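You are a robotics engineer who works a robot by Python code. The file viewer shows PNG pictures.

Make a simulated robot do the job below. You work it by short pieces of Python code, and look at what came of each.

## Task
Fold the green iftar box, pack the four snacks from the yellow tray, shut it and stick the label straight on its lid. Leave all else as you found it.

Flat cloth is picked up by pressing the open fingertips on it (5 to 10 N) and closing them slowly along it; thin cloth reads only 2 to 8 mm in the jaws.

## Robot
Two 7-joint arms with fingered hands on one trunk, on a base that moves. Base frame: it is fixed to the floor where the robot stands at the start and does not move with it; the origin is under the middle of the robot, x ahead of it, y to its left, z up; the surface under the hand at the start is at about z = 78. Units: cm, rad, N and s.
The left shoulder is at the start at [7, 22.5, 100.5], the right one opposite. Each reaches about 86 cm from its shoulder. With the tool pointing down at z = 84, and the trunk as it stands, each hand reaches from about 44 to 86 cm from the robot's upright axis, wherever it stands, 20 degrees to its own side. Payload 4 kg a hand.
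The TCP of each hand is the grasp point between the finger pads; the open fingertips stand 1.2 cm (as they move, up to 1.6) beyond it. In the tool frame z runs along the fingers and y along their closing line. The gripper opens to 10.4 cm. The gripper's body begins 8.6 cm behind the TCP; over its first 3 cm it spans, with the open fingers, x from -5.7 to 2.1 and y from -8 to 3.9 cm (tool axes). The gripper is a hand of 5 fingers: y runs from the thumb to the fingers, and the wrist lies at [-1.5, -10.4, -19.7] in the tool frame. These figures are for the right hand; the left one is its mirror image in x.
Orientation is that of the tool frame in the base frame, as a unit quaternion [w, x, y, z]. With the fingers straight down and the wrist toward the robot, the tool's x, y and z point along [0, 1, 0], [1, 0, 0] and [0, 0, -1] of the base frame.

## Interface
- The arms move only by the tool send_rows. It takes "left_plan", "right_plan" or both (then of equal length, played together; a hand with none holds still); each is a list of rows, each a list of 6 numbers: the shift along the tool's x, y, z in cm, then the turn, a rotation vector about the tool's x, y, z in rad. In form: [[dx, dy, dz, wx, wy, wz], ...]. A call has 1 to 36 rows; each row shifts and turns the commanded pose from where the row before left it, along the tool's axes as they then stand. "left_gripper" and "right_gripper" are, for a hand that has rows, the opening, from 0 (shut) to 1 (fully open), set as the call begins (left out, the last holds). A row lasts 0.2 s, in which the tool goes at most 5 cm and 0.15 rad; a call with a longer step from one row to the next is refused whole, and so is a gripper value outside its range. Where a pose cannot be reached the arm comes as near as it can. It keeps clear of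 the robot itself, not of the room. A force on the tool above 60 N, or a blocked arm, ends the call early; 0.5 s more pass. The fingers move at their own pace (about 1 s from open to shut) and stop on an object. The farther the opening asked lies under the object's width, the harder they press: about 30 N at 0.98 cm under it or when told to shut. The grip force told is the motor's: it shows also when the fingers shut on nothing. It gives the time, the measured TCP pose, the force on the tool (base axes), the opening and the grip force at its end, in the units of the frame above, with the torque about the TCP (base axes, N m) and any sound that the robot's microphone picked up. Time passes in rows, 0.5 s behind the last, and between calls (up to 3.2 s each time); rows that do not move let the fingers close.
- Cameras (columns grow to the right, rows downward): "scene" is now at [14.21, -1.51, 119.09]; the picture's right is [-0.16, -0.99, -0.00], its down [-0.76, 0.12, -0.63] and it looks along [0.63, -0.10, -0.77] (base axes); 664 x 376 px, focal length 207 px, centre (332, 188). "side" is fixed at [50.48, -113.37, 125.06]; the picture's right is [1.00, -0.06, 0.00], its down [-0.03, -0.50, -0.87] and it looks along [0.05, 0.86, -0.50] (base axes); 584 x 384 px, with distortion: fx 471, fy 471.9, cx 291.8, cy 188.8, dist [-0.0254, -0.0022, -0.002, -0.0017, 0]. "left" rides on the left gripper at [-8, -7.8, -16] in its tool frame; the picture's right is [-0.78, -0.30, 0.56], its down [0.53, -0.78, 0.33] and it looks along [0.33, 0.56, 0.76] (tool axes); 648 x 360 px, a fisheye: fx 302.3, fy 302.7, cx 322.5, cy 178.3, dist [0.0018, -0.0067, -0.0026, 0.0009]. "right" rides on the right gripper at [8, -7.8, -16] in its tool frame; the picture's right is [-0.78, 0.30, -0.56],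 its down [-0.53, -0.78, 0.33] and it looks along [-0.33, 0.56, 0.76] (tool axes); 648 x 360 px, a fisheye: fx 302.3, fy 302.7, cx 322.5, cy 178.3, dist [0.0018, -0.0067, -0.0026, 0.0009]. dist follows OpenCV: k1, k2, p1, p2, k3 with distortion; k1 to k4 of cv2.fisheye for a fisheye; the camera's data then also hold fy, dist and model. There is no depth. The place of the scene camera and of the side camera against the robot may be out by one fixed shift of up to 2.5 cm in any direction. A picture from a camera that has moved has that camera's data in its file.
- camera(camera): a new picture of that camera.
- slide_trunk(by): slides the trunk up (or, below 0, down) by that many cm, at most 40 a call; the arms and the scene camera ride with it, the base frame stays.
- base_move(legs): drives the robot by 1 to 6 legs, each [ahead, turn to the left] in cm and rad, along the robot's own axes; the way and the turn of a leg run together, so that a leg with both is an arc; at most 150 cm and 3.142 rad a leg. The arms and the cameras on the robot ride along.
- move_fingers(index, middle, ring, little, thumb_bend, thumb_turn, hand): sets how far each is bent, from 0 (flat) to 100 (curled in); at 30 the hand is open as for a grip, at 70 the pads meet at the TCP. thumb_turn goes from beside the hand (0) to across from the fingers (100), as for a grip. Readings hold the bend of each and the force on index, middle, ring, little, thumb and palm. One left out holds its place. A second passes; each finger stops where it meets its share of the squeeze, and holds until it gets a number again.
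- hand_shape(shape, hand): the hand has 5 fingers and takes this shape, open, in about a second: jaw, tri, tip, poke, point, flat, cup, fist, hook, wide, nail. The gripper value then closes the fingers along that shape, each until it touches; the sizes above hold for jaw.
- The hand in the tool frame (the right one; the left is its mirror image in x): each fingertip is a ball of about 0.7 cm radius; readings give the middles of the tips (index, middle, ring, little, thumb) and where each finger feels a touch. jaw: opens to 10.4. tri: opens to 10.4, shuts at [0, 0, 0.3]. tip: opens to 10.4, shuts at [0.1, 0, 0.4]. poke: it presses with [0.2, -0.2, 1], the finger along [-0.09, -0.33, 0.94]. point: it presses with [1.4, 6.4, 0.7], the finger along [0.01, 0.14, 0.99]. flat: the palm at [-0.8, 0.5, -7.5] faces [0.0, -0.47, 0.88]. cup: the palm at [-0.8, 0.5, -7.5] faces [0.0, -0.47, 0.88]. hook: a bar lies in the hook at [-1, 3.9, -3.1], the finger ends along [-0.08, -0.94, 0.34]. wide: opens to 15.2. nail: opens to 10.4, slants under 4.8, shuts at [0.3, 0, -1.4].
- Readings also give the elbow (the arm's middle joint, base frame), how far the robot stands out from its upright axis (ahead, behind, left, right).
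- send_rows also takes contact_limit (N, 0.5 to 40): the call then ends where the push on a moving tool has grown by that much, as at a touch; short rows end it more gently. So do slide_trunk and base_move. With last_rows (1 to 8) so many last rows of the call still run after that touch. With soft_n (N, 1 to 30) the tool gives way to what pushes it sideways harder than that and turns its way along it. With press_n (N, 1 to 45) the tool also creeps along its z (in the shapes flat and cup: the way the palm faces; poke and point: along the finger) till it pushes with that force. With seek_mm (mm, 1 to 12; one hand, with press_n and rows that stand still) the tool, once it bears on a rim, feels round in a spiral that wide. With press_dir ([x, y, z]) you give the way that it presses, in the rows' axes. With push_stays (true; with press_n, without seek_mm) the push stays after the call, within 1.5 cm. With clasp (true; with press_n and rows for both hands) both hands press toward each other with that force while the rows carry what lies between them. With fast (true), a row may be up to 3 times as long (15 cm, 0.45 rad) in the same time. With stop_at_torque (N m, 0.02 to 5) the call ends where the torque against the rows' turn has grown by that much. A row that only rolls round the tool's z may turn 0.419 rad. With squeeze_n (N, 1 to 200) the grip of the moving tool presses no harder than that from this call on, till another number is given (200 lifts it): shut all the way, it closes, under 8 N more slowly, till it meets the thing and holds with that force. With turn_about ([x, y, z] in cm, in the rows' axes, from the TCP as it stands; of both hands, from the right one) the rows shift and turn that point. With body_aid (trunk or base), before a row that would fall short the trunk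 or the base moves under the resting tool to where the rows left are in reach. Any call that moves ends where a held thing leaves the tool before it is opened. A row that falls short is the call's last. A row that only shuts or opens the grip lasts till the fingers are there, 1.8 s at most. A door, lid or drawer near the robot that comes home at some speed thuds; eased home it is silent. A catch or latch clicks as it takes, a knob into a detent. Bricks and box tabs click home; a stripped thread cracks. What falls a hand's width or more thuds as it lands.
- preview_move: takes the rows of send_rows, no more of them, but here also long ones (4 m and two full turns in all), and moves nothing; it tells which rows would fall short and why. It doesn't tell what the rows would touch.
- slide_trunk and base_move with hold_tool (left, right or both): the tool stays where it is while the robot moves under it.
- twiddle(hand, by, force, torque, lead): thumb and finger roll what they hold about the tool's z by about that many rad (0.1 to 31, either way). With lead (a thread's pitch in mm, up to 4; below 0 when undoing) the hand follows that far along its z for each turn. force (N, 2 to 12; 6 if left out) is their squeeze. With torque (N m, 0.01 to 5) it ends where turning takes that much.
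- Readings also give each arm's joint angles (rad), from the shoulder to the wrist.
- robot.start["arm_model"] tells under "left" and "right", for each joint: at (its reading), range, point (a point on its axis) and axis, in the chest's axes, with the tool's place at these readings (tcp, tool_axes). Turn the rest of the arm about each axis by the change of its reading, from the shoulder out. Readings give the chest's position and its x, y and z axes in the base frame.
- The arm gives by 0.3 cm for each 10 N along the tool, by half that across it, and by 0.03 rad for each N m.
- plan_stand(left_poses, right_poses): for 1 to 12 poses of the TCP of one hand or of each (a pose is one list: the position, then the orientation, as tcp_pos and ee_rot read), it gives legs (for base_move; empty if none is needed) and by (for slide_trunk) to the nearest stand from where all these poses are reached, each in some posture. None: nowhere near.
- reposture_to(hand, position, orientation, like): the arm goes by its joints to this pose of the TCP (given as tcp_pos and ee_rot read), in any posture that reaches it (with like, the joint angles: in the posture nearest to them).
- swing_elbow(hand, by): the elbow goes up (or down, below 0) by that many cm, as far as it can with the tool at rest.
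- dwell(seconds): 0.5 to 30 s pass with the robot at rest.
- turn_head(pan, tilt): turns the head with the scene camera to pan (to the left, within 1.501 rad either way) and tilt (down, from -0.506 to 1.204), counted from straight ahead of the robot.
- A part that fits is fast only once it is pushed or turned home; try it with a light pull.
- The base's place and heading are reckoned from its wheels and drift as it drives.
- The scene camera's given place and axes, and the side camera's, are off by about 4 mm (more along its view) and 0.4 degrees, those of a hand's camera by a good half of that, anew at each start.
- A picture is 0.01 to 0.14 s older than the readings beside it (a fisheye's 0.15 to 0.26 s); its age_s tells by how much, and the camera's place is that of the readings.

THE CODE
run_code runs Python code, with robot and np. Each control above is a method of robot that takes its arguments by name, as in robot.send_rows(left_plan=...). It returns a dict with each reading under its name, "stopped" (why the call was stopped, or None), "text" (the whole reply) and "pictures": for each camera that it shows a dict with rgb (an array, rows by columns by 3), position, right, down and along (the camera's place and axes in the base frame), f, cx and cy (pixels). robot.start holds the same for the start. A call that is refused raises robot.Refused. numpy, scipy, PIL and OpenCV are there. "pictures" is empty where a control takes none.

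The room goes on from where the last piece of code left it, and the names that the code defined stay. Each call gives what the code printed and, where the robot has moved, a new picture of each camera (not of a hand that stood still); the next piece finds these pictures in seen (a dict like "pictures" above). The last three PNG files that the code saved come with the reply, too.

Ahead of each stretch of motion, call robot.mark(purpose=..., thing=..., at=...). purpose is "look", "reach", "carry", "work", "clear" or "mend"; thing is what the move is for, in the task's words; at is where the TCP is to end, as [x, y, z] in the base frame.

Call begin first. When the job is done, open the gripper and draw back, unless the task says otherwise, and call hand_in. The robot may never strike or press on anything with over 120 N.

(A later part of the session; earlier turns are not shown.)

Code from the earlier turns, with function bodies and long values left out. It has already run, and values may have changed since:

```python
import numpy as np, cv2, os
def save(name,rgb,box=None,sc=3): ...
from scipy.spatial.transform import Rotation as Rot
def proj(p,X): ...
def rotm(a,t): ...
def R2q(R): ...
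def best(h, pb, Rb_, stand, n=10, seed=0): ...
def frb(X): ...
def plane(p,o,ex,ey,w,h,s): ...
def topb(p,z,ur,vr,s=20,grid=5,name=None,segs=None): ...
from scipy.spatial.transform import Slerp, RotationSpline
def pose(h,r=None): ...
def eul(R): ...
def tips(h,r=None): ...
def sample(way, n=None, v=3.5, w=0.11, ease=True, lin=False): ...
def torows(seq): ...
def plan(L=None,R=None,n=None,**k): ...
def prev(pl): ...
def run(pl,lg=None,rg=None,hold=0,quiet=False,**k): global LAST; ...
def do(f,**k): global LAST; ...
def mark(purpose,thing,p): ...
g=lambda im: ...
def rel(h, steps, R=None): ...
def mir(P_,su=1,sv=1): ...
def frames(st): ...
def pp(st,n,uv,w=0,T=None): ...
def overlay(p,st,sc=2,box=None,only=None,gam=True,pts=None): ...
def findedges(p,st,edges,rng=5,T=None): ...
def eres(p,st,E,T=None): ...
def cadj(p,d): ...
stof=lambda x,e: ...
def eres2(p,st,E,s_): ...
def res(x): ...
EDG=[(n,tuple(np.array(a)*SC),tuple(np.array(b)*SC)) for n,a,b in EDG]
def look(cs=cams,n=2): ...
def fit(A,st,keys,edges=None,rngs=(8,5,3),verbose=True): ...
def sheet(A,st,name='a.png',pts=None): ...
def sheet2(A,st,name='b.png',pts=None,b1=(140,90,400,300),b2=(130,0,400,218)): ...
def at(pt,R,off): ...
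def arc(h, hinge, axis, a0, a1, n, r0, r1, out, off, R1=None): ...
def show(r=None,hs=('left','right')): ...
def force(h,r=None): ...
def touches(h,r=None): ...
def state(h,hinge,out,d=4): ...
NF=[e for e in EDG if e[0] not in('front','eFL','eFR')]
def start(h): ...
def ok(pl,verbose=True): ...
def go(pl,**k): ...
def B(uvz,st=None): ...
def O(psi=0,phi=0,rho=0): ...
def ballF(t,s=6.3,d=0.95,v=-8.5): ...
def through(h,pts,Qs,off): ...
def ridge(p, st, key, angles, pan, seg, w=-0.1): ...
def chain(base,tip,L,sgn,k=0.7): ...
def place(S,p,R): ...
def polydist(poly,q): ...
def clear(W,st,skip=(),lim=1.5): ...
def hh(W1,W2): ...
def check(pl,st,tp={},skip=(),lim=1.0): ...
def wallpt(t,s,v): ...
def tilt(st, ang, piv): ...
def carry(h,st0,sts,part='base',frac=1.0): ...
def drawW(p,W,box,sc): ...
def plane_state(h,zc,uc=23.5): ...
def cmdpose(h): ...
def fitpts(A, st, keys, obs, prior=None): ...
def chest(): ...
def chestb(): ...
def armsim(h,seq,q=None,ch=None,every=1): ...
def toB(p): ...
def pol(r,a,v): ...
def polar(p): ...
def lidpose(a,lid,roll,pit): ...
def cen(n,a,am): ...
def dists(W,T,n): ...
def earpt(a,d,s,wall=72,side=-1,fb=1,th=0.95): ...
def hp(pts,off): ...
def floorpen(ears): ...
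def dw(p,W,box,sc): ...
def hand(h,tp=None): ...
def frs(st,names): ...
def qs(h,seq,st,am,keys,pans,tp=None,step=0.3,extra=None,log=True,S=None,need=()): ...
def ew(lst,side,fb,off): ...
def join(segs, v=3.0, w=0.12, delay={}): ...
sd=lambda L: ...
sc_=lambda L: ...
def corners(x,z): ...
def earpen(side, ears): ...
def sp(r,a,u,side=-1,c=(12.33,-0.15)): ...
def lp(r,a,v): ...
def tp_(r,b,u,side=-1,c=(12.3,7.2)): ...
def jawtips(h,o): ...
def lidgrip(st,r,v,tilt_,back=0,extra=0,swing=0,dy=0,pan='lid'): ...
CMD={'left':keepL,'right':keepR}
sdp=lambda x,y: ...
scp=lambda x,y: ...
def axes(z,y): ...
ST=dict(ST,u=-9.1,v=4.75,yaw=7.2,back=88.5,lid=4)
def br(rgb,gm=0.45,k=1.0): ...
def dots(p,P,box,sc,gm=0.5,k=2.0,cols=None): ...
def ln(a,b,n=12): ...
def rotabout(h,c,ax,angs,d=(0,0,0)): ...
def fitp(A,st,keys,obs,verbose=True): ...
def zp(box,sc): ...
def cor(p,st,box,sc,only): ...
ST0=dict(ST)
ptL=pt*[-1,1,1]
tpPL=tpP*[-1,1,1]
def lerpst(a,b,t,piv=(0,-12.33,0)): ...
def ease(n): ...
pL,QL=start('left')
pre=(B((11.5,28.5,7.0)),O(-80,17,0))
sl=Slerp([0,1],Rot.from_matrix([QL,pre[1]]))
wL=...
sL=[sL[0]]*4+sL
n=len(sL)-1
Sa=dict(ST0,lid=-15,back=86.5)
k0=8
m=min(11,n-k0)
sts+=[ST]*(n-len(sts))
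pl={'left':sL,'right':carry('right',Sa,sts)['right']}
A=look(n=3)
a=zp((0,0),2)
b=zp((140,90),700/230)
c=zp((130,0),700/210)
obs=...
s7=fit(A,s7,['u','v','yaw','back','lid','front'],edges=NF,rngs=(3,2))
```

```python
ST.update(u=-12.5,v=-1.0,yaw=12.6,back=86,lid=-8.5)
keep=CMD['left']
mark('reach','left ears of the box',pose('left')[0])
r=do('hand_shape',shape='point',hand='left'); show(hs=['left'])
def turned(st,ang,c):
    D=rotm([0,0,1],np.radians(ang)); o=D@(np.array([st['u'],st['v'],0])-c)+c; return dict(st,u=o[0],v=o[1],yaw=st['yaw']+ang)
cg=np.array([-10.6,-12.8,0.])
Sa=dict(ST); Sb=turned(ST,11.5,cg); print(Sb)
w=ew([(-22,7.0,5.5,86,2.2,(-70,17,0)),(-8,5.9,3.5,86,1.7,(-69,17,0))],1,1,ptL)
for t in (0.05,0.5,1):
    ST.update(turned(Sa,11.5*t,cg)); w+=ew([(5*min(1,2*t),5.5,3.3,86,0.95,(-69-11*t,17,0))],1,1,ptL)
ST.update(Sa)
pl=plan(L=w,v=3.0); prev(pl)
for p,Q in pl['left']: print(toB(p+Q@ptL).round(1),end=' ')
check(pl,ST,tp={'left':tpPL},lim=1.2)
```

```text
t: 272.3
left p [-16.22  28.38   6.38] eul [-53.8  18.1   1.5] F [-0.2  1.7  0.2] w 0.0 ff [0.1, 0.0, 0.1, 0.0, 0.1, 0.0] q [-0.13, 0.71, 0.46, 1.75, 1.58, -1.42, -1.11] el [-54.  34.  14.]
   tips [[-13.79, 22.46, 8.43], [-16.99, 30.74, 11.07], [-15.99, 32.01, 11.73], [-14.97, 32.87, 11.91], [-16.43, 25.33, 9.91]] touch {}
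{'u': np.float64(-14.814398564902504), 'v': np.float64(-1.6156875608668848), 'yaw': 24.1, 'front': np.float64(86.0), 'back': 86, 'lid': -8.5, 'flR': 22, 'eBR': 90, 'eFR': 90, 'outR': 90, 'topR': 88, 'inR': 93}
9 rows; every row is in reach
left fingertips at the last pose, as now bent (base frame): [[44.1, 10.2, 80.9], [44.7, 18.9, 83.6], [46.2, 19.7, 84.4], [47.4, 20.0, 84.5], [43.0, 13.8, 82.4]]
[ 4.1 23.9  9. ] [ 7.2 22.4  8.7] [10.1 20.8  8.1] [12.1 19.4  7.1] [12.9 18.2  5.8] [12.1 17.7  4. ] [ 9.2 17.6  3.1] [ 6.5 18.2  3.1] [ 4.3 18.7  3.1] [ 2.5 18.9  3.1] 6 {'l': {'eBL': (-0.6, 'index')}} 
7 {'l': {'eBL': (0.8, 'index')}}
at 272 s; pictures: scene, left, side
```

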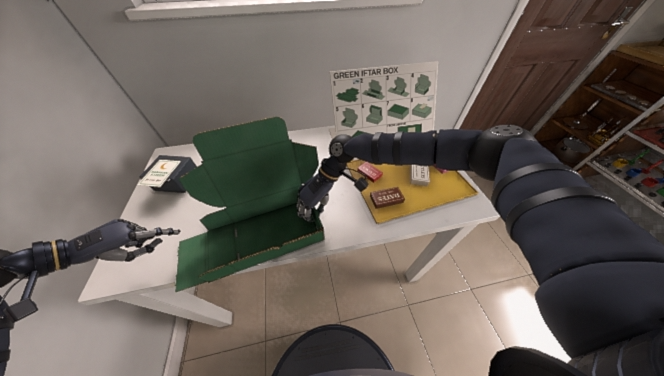

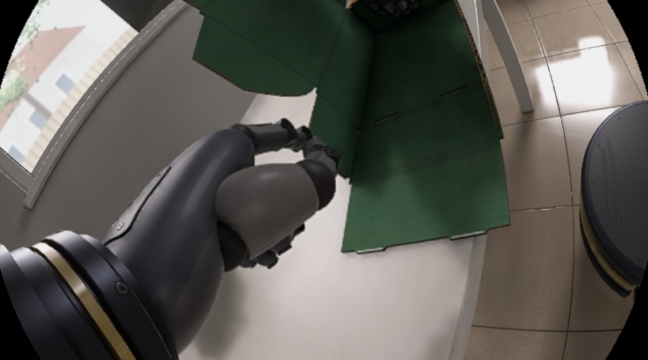

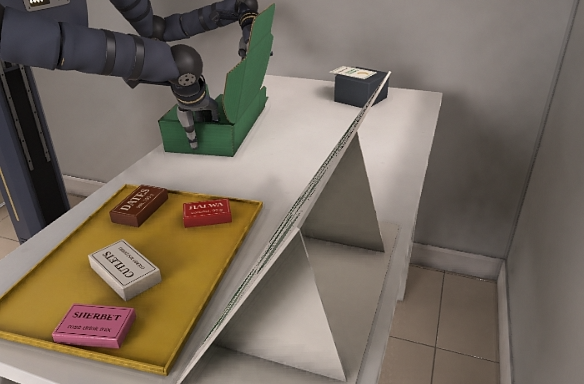

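```python
CMD['left']=pose('left')
w=hp([(8.6,22.4,5.6,-68,17,0),(10.7,19.6,3.8,-68,17,0),(10.2,17.9,3.3,-68,17,0)],ptL)
for t in (0.15,0.55,1):
    ST.update(turned(Sa,11.5*t,cg)); w+=ew([(5*min(1,2*t),5.4,3.3,86,0.95,(-69-11*t,17,0))],1,1,ptL)
ST.update(Sa)
pl=plan(L=w,v=2.2)
for p,Q in pl['left']: print(toB(p+Q@ptL).round(1),end=' ')
check(pl,ST,tp={'left':tpPL},lim=1.2)
mark('work','left ears of the box',pl['left'][-1][0])
r=go(pl); show(hs=['right'])
A=look(n=3)
s7=fit(A,dict(Sb,eBL=5),['u','v','yaw','back','lid','eBL'],edges=NF,rngs=(6,4,2))
sheet(A,s7); sheet2(A,s7,b1=(140,90,370,300),b2=(130,0,340,200))
```

```text
[ 3.9 23.4  8.5] [ 5.2 23.2  7.8] [ 6.6 22.9  6.9] [ 8.2 22.5  5.9] [ 9.9 21.5  4.8] [10.7 19.6  3.8] [ 9.9 17.7  3.2] [ 7.4 17.9  3.1] [ 5.5 18.3  3.1] [ 3.8 18.6  3.1] [ 2.5 18.8  3.1] 6 {'l': {'eBL': (0.1, 'index')}} 
7 {'l': {'eBL': (-0.0, 'index')}} 
t: 274.8
left p [-16.38  23.61   1.03] eul [-55.9  17.    0.4] F [1.3 0.4 0.9] w 0.0 ff [0.4, 0.0, 0.0, 0.0, 0.0, 0.0] q [-0.15, 0.64, 0.32, 1.75, 1.51, -1.33, -1.14] el [-54.  32.  13.]
   tips [[-14.19, 17.84, 2.82], [-17.03, 26.01, 6.27], [-15.91, 27.27, 6.78], [-14.96, 28.07, 7.2], [-16.69, 20.83, 4.53]] touch {0: [-15.63, 18.66, 5.45]}
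t: 274.8
right p [-10.34 -13.91   2.36] eul [114.3  -2.5  -0.5] F [-0.7 -0.7  0. ] w 1.22 ff [2.8, 2.2, 3.5, 0.4, 8.6, 0.1] q [1.38, 0.45, -1.78, 1.42, 2.04, -0.98, -1.26] el [-22. -46.  33.]
   tips [[-11.64, -12.4, 1.85], [-10.14, -11.66, 1.99], [-8.67, -11.11, 2.22], [-7.39, -10.42, 3.54], [-10.33, -13.93, 2.21]] touch {0: [-11.47, -12.91, 1.87], 1: [-9.93, -12.22, 1.96], 2: [-8.49, -11.51, 2.24], 4: [-10.49, -13.43, 2.15]}
{'u': -14.64, 'v': -1.82, 'yaw': 25.11, 'back': 88.31, 'lid': -12.48, 'eBL': 5.7} {'left': (13, 0.52), 'right': (26, 0.56), 'side': (14, 0.55), 'scene': (44, 0.63)}
at 275 s; pictures: scene, left, side, a.png, b.png
```

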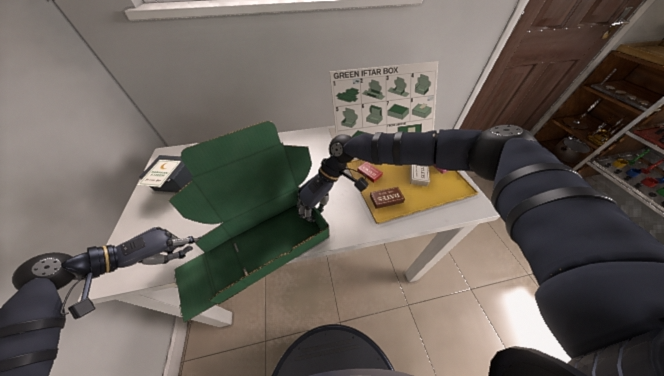

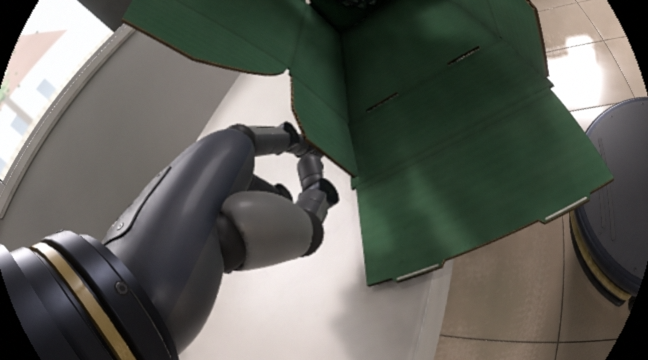

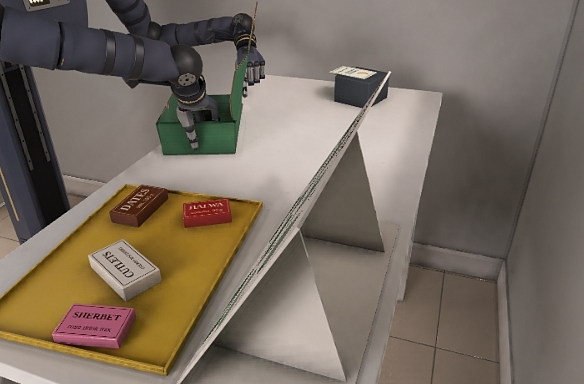

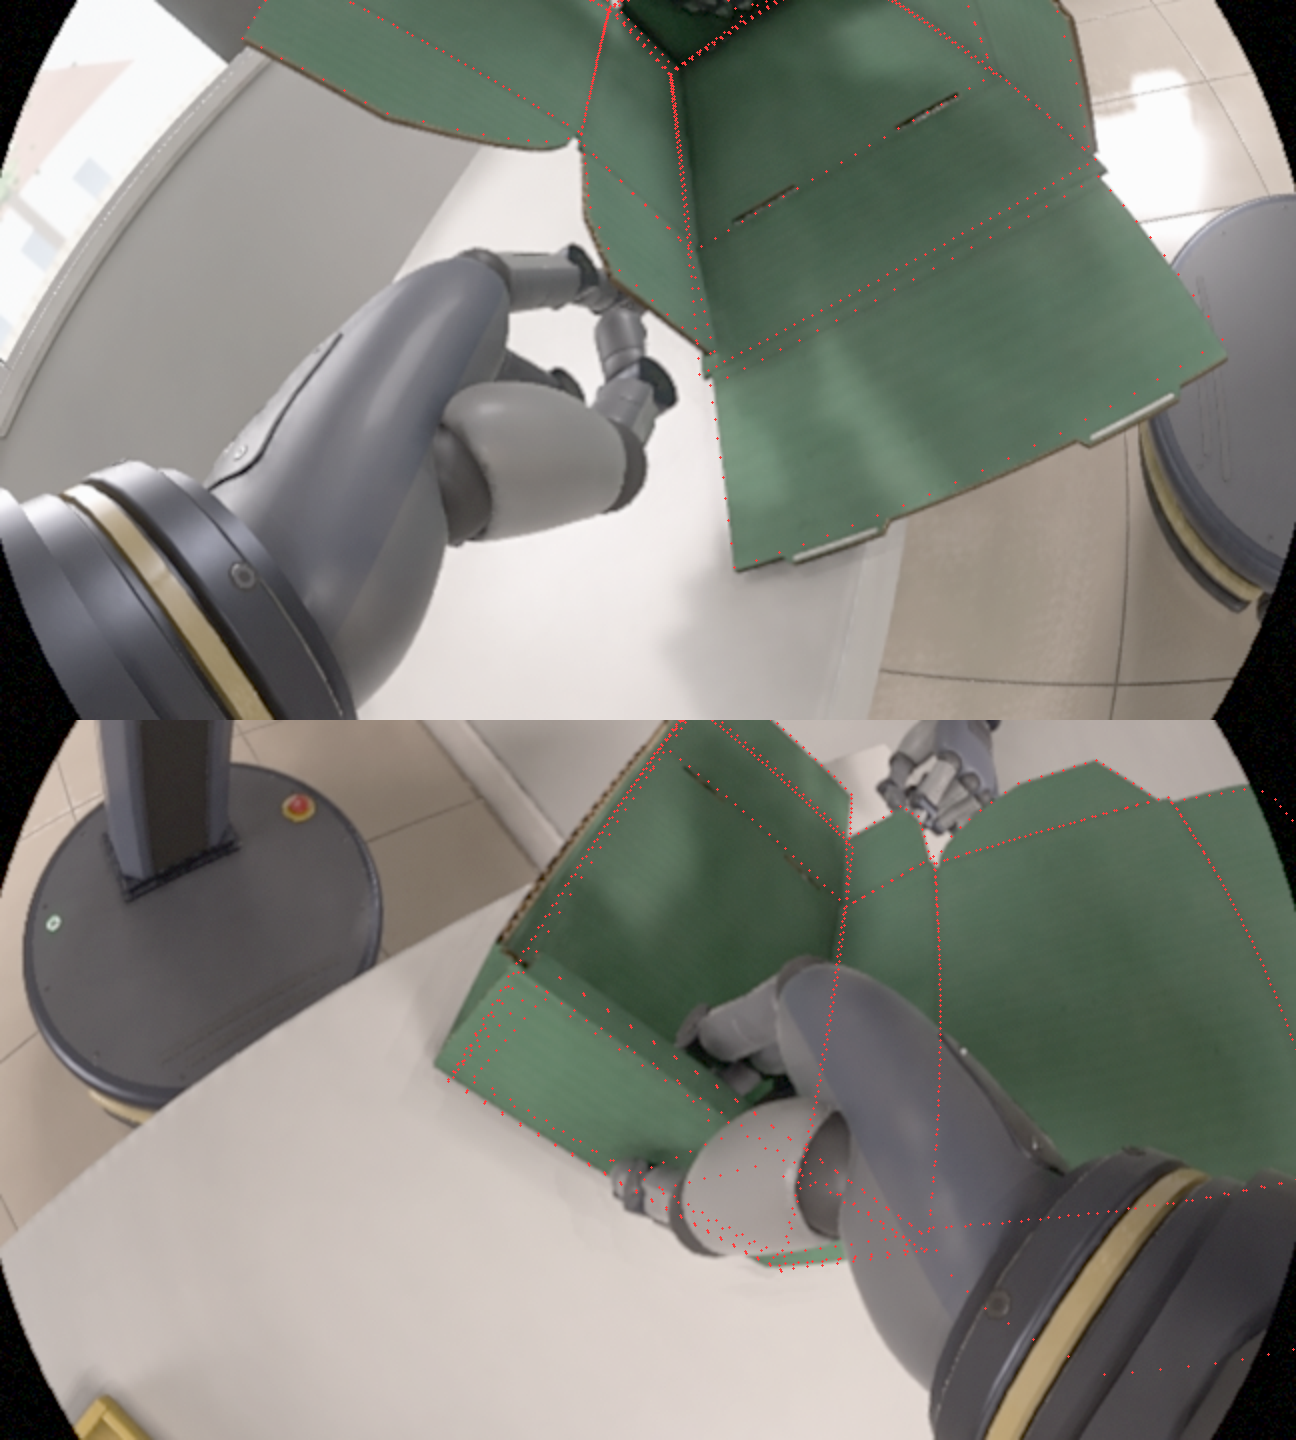

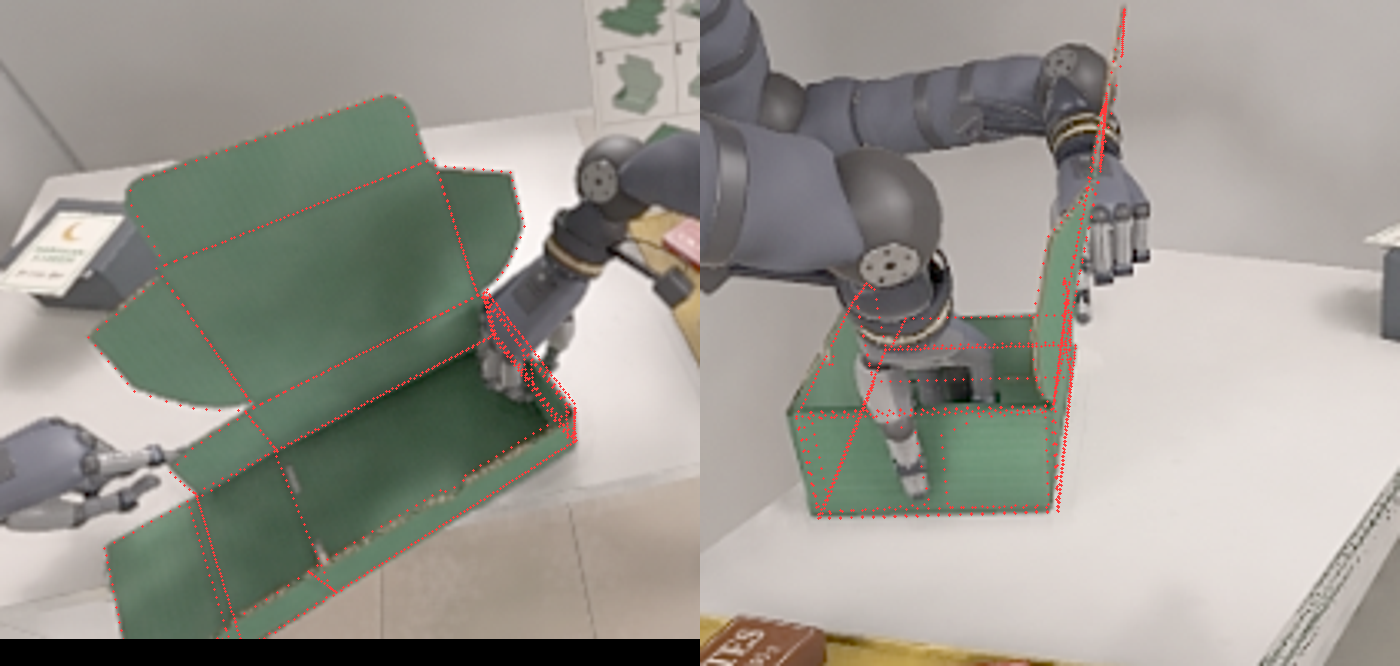

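```python
ST.update(u=-14.8,v=-1.7,yaw=24.6,back=87,lid=-10)
lB=[(30,5.3,3.3,87,0.95,(-80,17,0)),(60,5.3,3.3,87,0.95,(-80,17,0)),(90,5.3,3.3,87,0.95,(-77,17,0)),(120,5.3,3.3,87,0.95,(-71,17,0)),(152,5.3,3.1,87,0.95,(-63,17,0))]
sB=sample([start('left')]+ew(lB,1,1,ptL),v=2.4)
back_=ew([(120,5.3,3.3,87,1.1,(-69,17,0)),(75,5.6,3.6,87,1.6,(-76,17,0))],1,1,ptL)
mid_=hp([(-2,20.5,4.2,-82,17,0),(-6.5,22.3,4.2,-85,17,0)],ptL)
s2=sample([sB[-1]]+back_+mid_,v=3.2)
sL=[sB[0]]*3+sB+s2[1:]
pR,QR=start('right'); sR=[(pR,QR)]+[(pR+np.array([0,0,-z]),QR) for z in (0.3,0.7,1.0)]; sR+=[sR[-1]]*(len(sL)-len(sR))
pl={'left':sL,'right':sR}
o,am=qs('left',sL,dict(ST,eBL=0,eFL=0),{},['eBL'],['eBL'],tp=tpPL)
print(ok(pl))
```

```text
1 {'eBL': 5} [('eBL', 'index', (13.4, 19.2))] {}
2 {'eBL': 5} [('eBL', 'index', (13.4, 19.2))] {}
3 {'eBL': 5} [('eBL', 'index', (13.4, 19.2))] {}
4 {'eBL': 18} [('eBL', 'index', (11.3, 17.4))] {}
5 {'eBL': 39} [('eBL', 'index', (11.3, 17.4))] {}
6 {'eBL': 64} [('eBL', 'index', (11.3, 17.3))] {}
7 {'eBL': 90} [('eBL', 'index', (11.3, 17.4))] {}
8 {'eBL': 115} [('eBL', 'index', (11.3, 17.4))] {}
9 {'eBL': 135} [('eBL', 'index', (11.2, 17.4))] {}
10 {'eBL': 152} [('eBL', 'index', (11.1, 17.4))] {}
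11 {'eBL': 131} [('eBL', 'index', (11.2, 17.4))] {}
12 {'eBL': 108} [('eBL', 'index', (11.3, 17.2))] {}
13 {'eBL': 82} [] {}
14 {'eBL': 81} [] {}
15 {'eBL': 81} [] {}
16 {'eBL': 81} [] {}
17 {'eBL': 81} [] {}
18 {'eBL': 81} [] {}
True
at 275 s; pictures: scene, side
```

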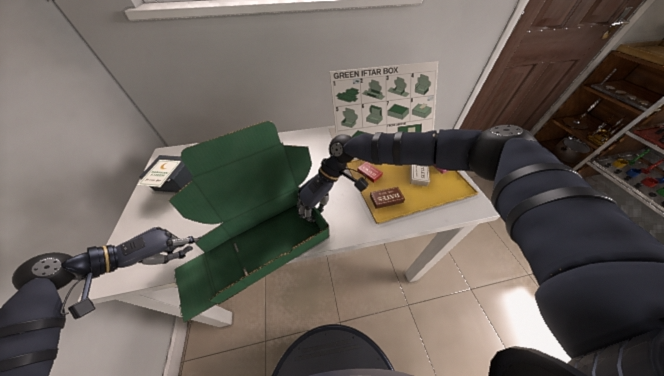

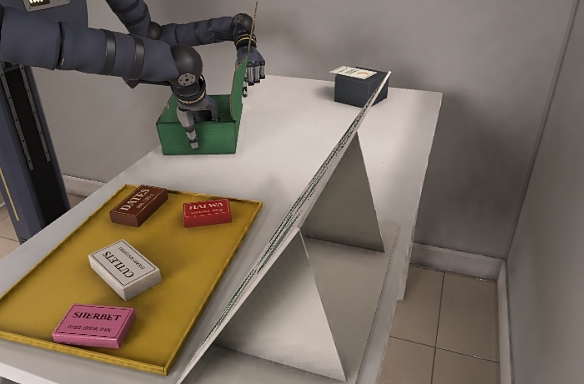

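```python
mark('work','left ears of the box',sL[10][0])
r=go({'left':sL[:7],'right':sR[:7]},squeeze_n=25)
A=look(n=3)
s7=fit(A,dict(ST,eBL=60),['u','v','yaw','back','lid','eBL'],edges=NF,rngs=(6,4,2))
sheet(A,s7)
```

```text
t: 276.5
left p [-20.06  19.23   1.39] eul [-54.7  17.    0.5] F [ 0.6  0.5 -0.2] w 9.61 ff [1.0, 0.0, 0.0, 0.0, 0.0, 0.1] q [-0.29, 0.58, 0.34, 1.96, 1.44, -1.26, -1.04] el [-59.  30.  12.]
   tips [[-17.72, 13.72, 3.09], [-20.76, 21.62, 6.63], [-19.66, 22.9, 7.14], [-18.73, 23.72, 7.56], [-20.3, 16.45, 4.89]] touch {0: [-17.7, 12.86, 2.77]}
right p [-10.43 -13.87   2.14] eul [114.6  -2.2  -0.9] F [-1.8 -5.8 16. ] w 1.27 ff [9.9, 5.2, 5.0, 1.0, 25.6, 0.1] q [1.36, 0.45, -1.77, 1.41, 2.04, -0.98, -1.28] el [-23. -46.  32.]
   tips [[-11.65, -12.33, 1.73], [-10.28, -11.6, 1.81], [-8.68, -10.96, 2.09], [-7.4, -10.33, 3.36], [-10.38, -13.88, 2.08]] touch {0: [-11.5, -12.82, 1.81], 1: [-10.04, -12.11, 1.78], 2: [-8.45, -11.43, 2.09], 3: [-7.15, -10.75, 3.33], 4: [-10.68, -13.41, 2.01]}
{'u': -14.86, 'v': -1.8, 'yaw': 24.63, 'back': 90.19, 'lid': -15.16, 'eBL': 57.84} {'left': (23, 0.48), 'right': (17, 0.7), 'side': (11, 0.66), 'scene': (33, 0.64)}
at 276 s; pictures: scene, left, side, a.png
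```

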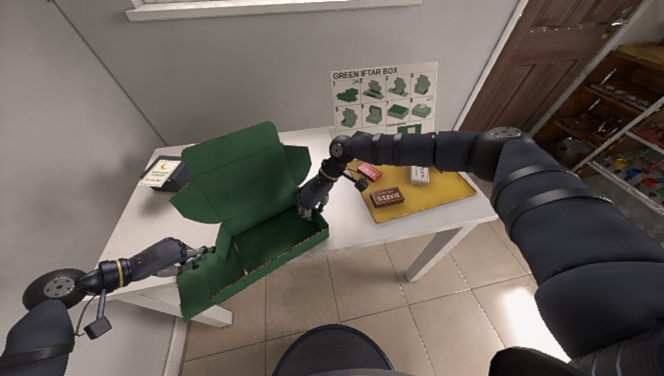

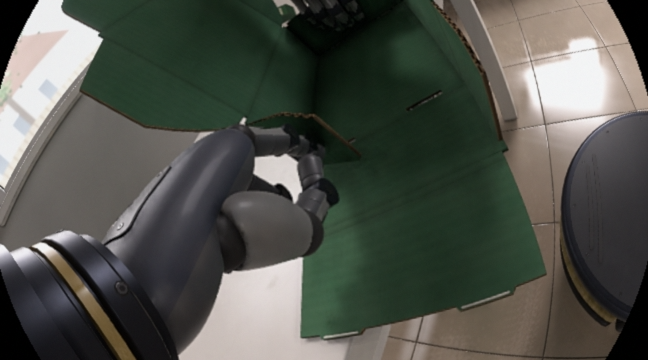

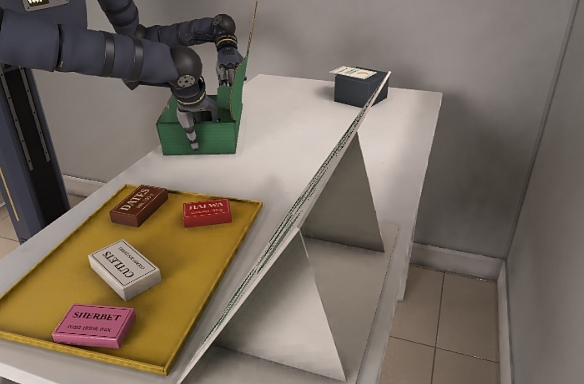

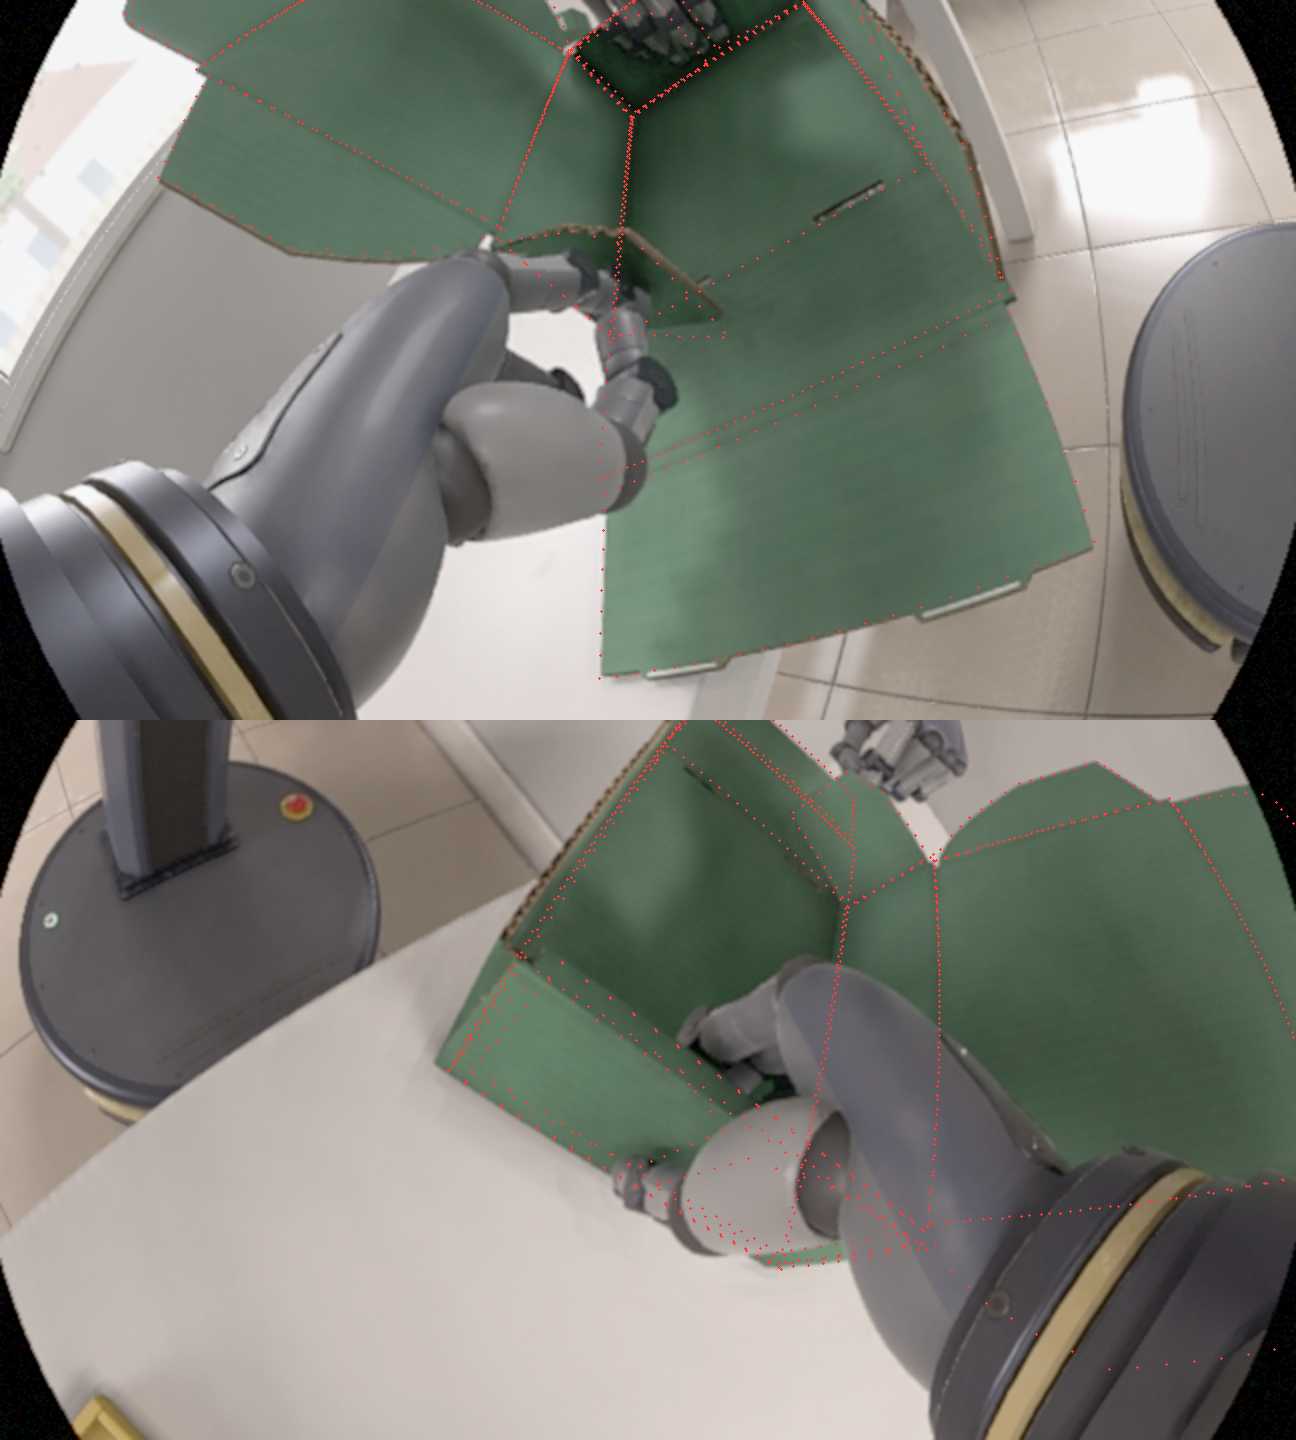

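```python
r=go({'left':sL[6:]})
A=look(n=3)
s7=fit(A,dict(ST,eBL=80,front=82),['u','v','yaw','back','lid','eBL','front'],edges=NF+[e for e in EDG if e[0] in('front','eFL')],rngs=(6,4,2))
sheet(A,s7)
```

```text
t: 280.1
left p [-31.76  21.63   2.26] eul [-60.4  16.7   0.2] F [ 0.2  0.1 -0.3] w 0.02 ff [0.1, 0.0, 0.0, 0.0, 0.0, 0.1] q [-0.67, 0.53, 0.63, 2.12, 1.65, -1.37, -1.26] el [-69.  29.  16.]
   tips [[-30.09, 15.73, 4.08], [-32.18, 24.06, 7.51], [-30.96, 25.23, 8.01], [-29.94, 25.95, 8.43], [-32.26, 18.88, 5.76]] touch {}
{'u': -14.11, 'v': -1.45, 'yaw': 22.59, 'back': 87.09, 'lid': -9.08, 'eBL': 67.62, 'front': 80.48} {'left': (27, 0.68), 'right': (19, 0.5), 'side': (42, 0.62), 'scene': (43, 0.46)}
at 280 s; pictures: scene, left, side, a.png
```

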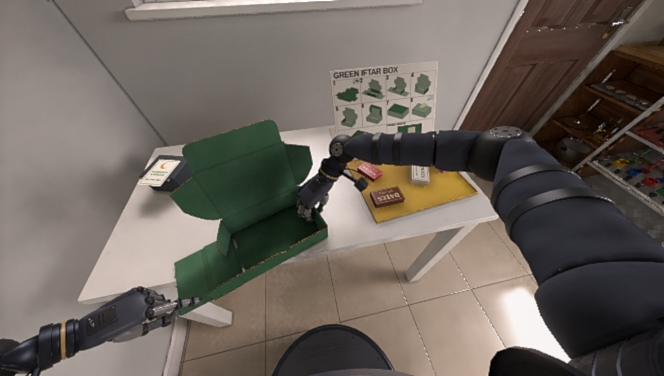

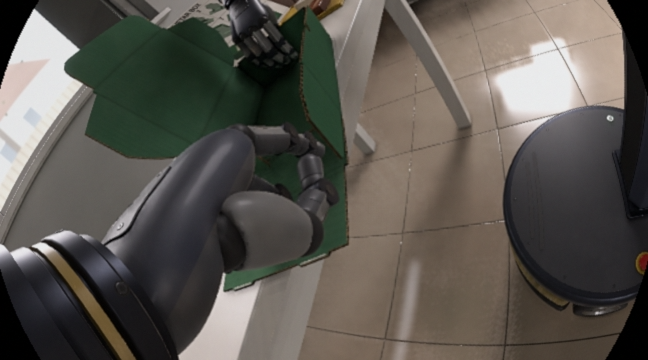

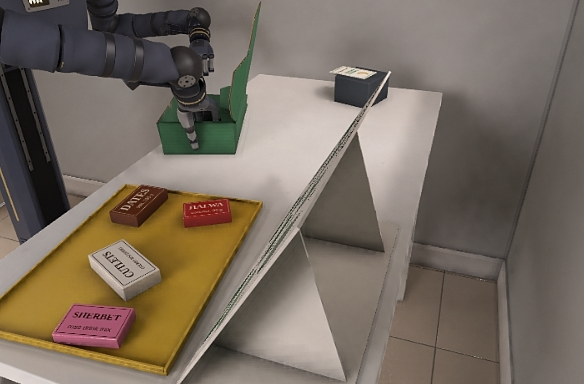

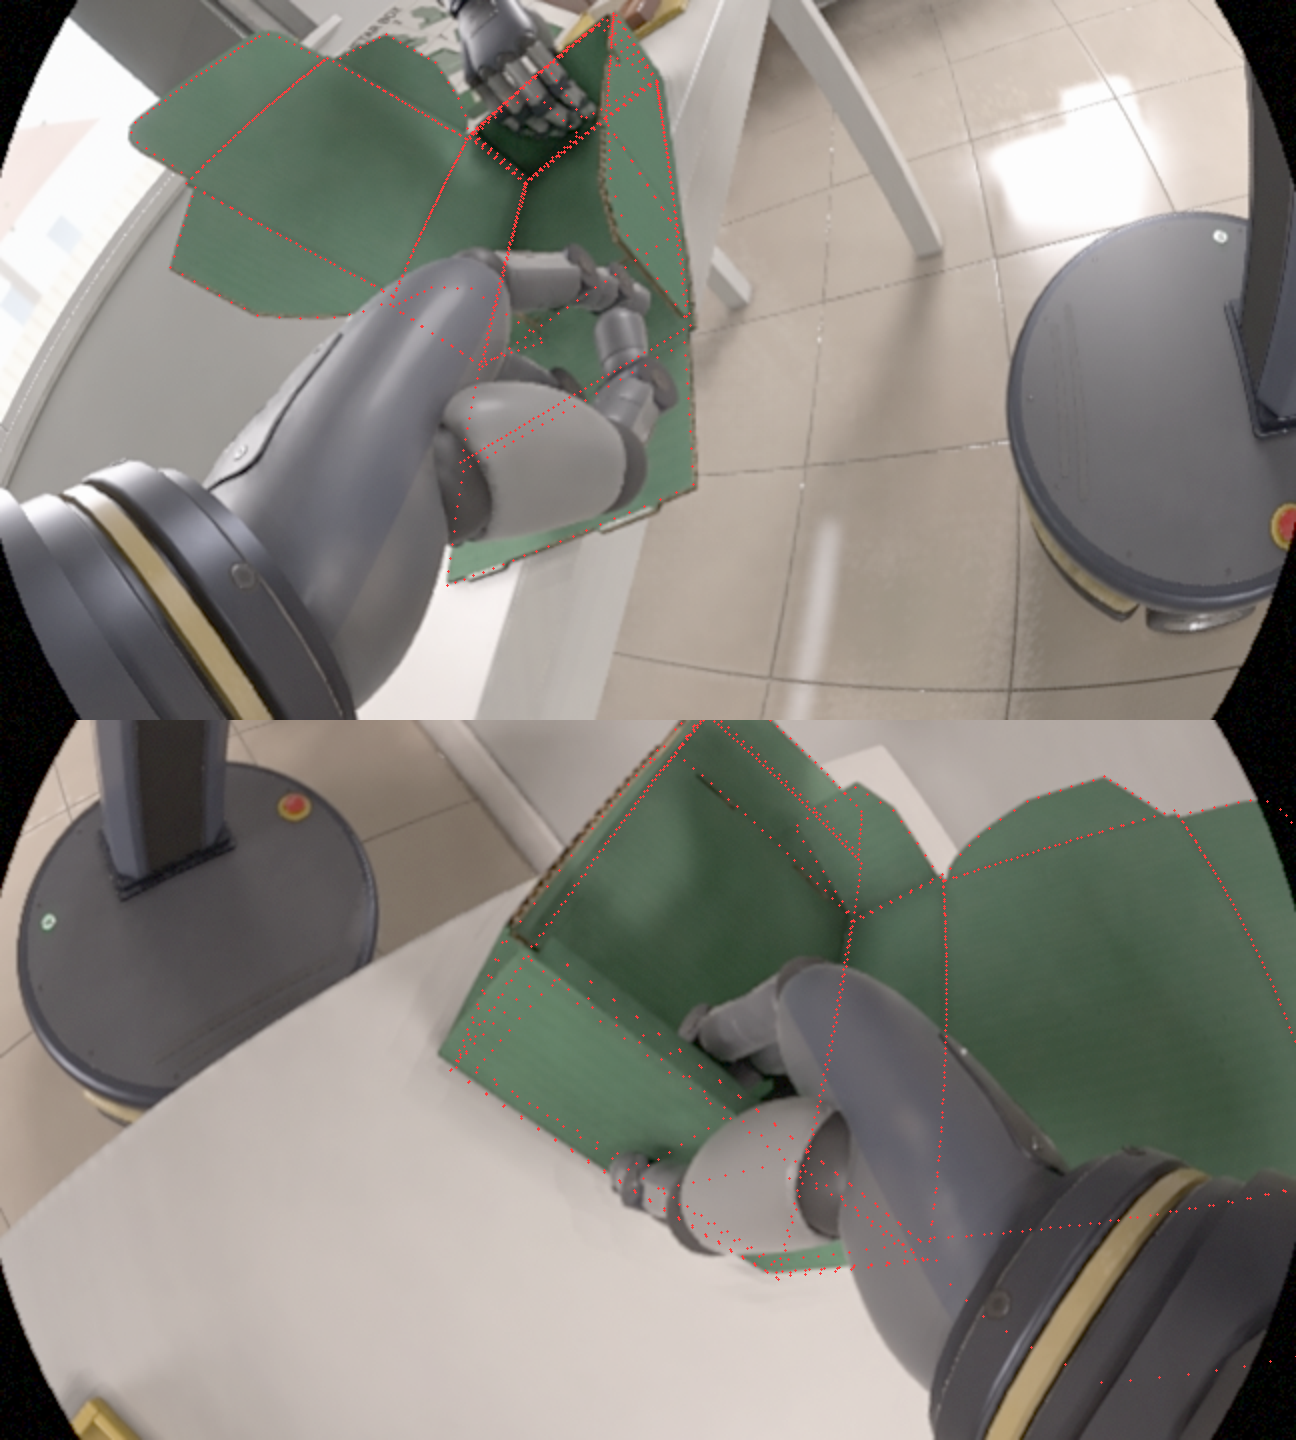

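```python
ST.update(u=-14.25,v=-1.45,yaw=22.7,back=87,lid=-9,front=81)
save('a.png',br(A['scene']['rgb'],0.5,1.6),(195,200,275,290),10)
save('b.png',br(A['right']['rgb'],0.5,1.6),(370,10,490,120),8)
show(hs=['right'])
for a_ in (65,75,85):
    s_=dict(ST,eBL=a_); print(a_,[((proj(A[c],frb(pp(s_,'eBL',[(13.35,19.46),(8.3,19.4)])))-bx+0.5)*sc).round(0).tolist() for c,bx,sc in (('scene',(195,200),10),('right',(370,10),8))])
```

```text
t: 280.1
right p [-10.33 -13.63   2.08] eul [114.4  -2.1  -1. ] F [-0.  -1.3 12.6] w 1.29 ff [12.0, 5.5, 4.0, 0.4, 23.6, 0.1] q [1.37, 0.45, -1.77, 1.41, 2.04, -0.98, -1.28] el [-23. -46.  32.]
   tips [[-11.66, -12.13, 1.73], [-10.18, -11.37, 1.76], [-8.61, -10.89, 2.14], [-7.12, -10.21, 3.29], [-10.46, -13.6, 2.06]] touch {0: [-11.45, -12.52, 1.61], 1: [-9.88, -11.88, 1.8], 2: [-8.45, -11.26, 2.1], 4: [-10.51, -13.2, 1.96]}
65 [[[221.0, 498.0], [304.0, 579.0]], [[465.0, 182.0], [231.0, 342.0]]]
75 [[[273.0, 486.0], [352.0, 568.0]], [[443.0, 194.0], [204.0, 358.0]]]
85 [[[325.0, 467.0], [400.0, 550.0]], [[428.0, 219.0], [183.0, 387.0]]]
at 280 s; pictures: a.png, b.png
```

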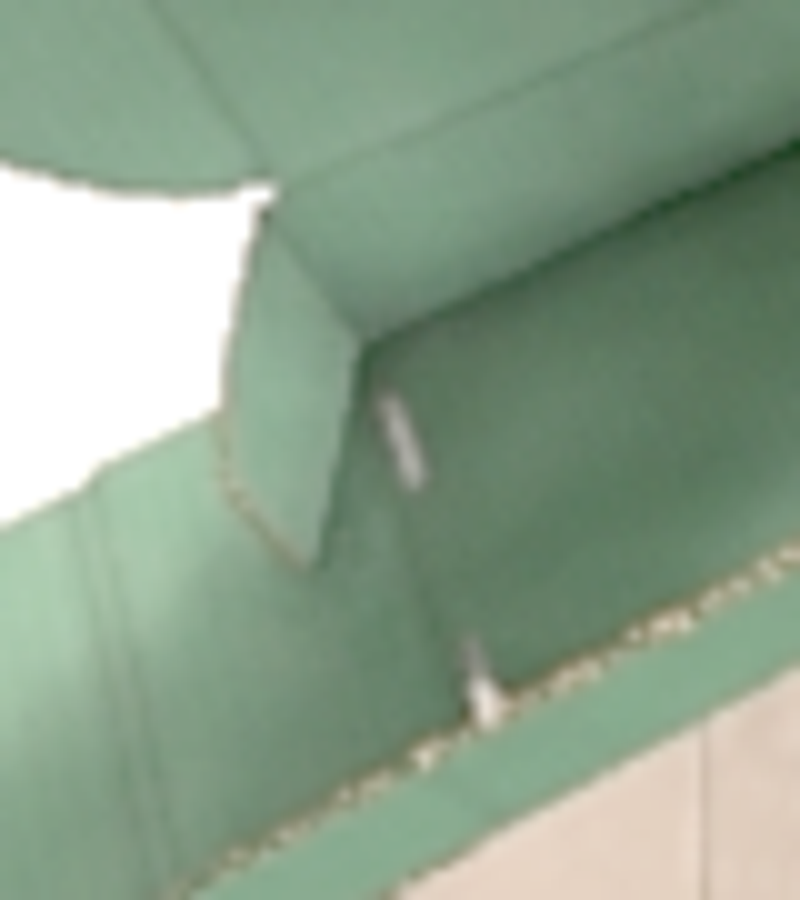

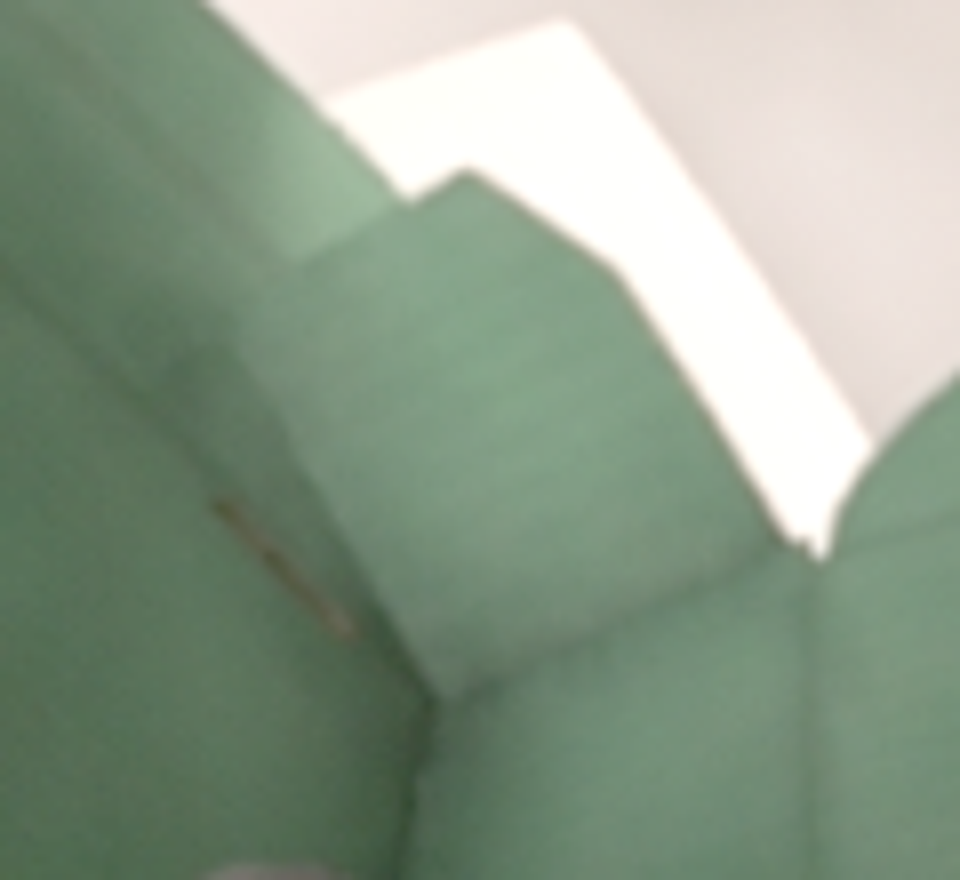

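```python
w=hp([(-9.3,22.2,4.0,-86,17,0),(-10.9,20.0,3.6,-88,17,0)],ptL)
lF=[(0,5.7,3.3,82,1.4,(-88,17,0)),(30,5.2,3.3,83,0.95,(-88,17,0)),(60,5.1,3.3,85,0.95,(-86,17,0)),(90,5.1,3.3,86,0.95,(-85,17,0)),(120,5.1,3.3,86,0.95,(-85,17,0)),(158,5.1,3.1,86,0.95,(-88,17,0))]
sF=sample([start('left')]+w+ew(lF,1,-1,ptL),v=2.4)
o,am=qs('left',sF,dict(ST,eBL=66,eFL=0,front=84),{'eBL':125},['eBL','eFL'],['eBL','eFL'],tp=tpPL)
w2_=ew([(120,5.3,3.3,86,1.1,(-85,17,0)),(80,6.0,3.6,86,1.7,(-82,17,0))],1,-1,ptL)+ew([(62,5.6,3.4,87,1.5,(-78,17,0)),(90,5.0,3.3,87,0.95,(-76,17,0)),(120,5.0,3.3,87,0.95,(-70,17,0)),(158,5.0,3.1,87,0.95,(-60,17,0))],1,1,ptL)
s2=sample([sF[-1]]+w2_,v=2.6)
o2,am2=qs('left',s2,o[-1],am,['eBL','eFL'],['eBL','eFL'],tp=tpPL)
print(ok({'left':sF+s2[1:]}))
```

```text
1 {'eBL': 66, 'eFL': 0} [] {}
2 {'eBL': 66, 'eFL': 0} [] {}
3 {'eBL': 66, 'eFL': 0} [] {}
4 {'eBL': 66, 'eFL': 2} [('eFL', 'index', (-13.3, 19.3))] {}
5 {'eBL': 66, 'eFL': 24} [('eFL', 'index', (-11.3, 17.3))] {}
6 {'eBL': 66, 'eFL': 52} [('eFL', 'index', (-11.2, 17.2))] {}
7 {'eBL': 66, 'eFL': 78} [('eFL', 'index', (-11.1, 17.3))] {}
8 {'eBL': 66, 'eFL': 101} [('eFL', 'index', (-11.1, 17.3))] {}
9 {'eBL': 66, 'eFL': 122} [('eFL', 'index', (-11.1, 17.3))] {}
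10 {'eBL': 66, 'eFL': 141} [('eFL', 'index', (-11.1, 17.2))] {}
11 {'eBL': 66, 'eFL': 157} [('eFL', 'index', (-11.0, 17.2))] {}
1 {'eBL': 66, 'eFL': 138} [('eFL', 'index', (-11.0, 17.3))] {}
2 {'eBL': 66, 'eFL': 118} [('eFL', 'index', (-11.1, 17.5))] {}
3 {'eBL': 66, 'eFL': 94} [('eFL', 'index', (-11.3, 17.6))] {}
4 {'eBL': 66, 'eFL': 84} [] {}
5 {'eBL': 66, 'eFL': 83} [] {}
6 {'eBL': 66, 'eFL': 83} [] {}
7 {'eBL': 73, 'eFL': 83} [('eBL', 'index', (11.3, 17.2))] {}
8 {'eBL': 104, 'eFL': 83} [('eBL', 'index', (11.3, 17.0))] {}
9 {'eBL': 126, 'eFL': 83} [('eBL', 'index', (11.3, 17.1))] {}
10 {'eBL': 144, 'eFL': 83} [('eBL', 'index', (11.2, 17.1))] {}
11 {'eBL': 158, 'eFL': 83} [('eBL', 'index', (11.1, 17.1))] {}
True
at 280 s; pictures: scene, side
```

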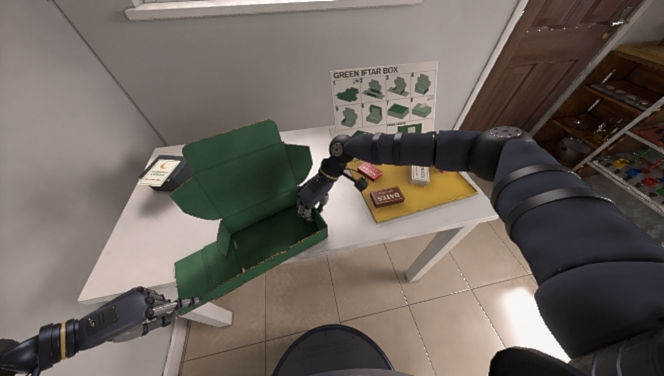

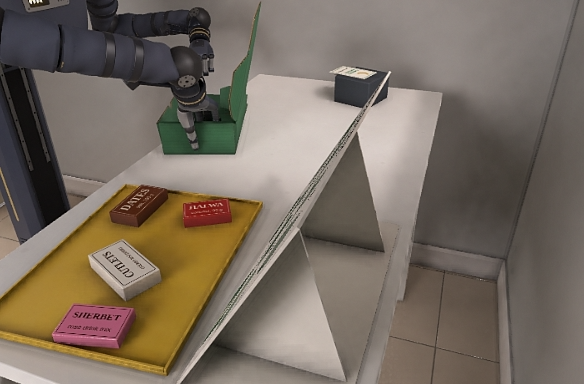

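```python
pR,QR=start('right'); sR=[(pR,QR)]+[(pR+np.array([0,0,-z]),QR) for z in (0.25,0.5)]; sR+=[sR[-1]]*(len(sF)-len(sR))
mark('work','left ears of the box',sF[-1][0])
r=go({'left':sF,'right':sR})
A=look(n=3)
s7=fit(A,dict(ST,eBL=66,front=85,eFL=150),['u','v','yaw','back','lid','eBL','front','eFL'],edges=NF+[e for e in EDG if e[0] in('front','eFL')],rngs=(6,4,2))
sheet(A,s7)
```

```text
t: 282.8
left p [-23.61   9.64   1.21] eul [-65.3  17.    0.4] F [0.7 0.6 0.3] w 9.62 ff [0.6, 0.0, 0.1, 0.1, 0.0, 0.0] q [-0.3, 0.54, 0.14, 2.13, 1.34, -1.26, -0.99] el [-59.  29.  11.]
   tips [[-22.28, 3.59, 3.02], [-23.86, 12.11, 6.45], [-22.54, 13.17, 6.96], [-21.47, 13.81, 7.38], [-24.36, 6.95, 4.71]] touch {0: [-22.46, 2.83, 2.83]}
right p [-10.17 -13.73   2.07] eul [114.3  -1.7  -1.2] F [-1.  -1.2 20. ] w 1.36 ff [12.8, 6.6, 3.9, 0.2, 25.5, 0.0] q [1.36, 0.45, -1.77, 1.4, 2.04, -0.98, -1.28] el [-23. -46.  32.]
   tips [[-11.5, -12.23, 1.73], [-10.01, -11.63, 1.81], [-8.45, -10.99, 2.14], [-6.96, -10.32, 3.3], [-10.3, -13.7, 2.05]] touch {0: [-11.31, -12.64, 1.71], 1: [-9.9, -12.0, 1.86], 2: [-8.31, -11.31, 2.03], 4: [-10.5, -13.27, 1.95]}
{'u': -14.09, 'v': -1.38, 'yaw': 21.69, 'back': 88.01, 'lid': -11.28, 'eBL': 67.14, 'front': 82.14, 'eFL': 162.96} {'left': (17, 0.97), 'right': (17, 0.5), 'side': (45, 0.62), 'scene': (33, 0.48)}
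at 283 s; pictures: scene, left, side, a.png
```

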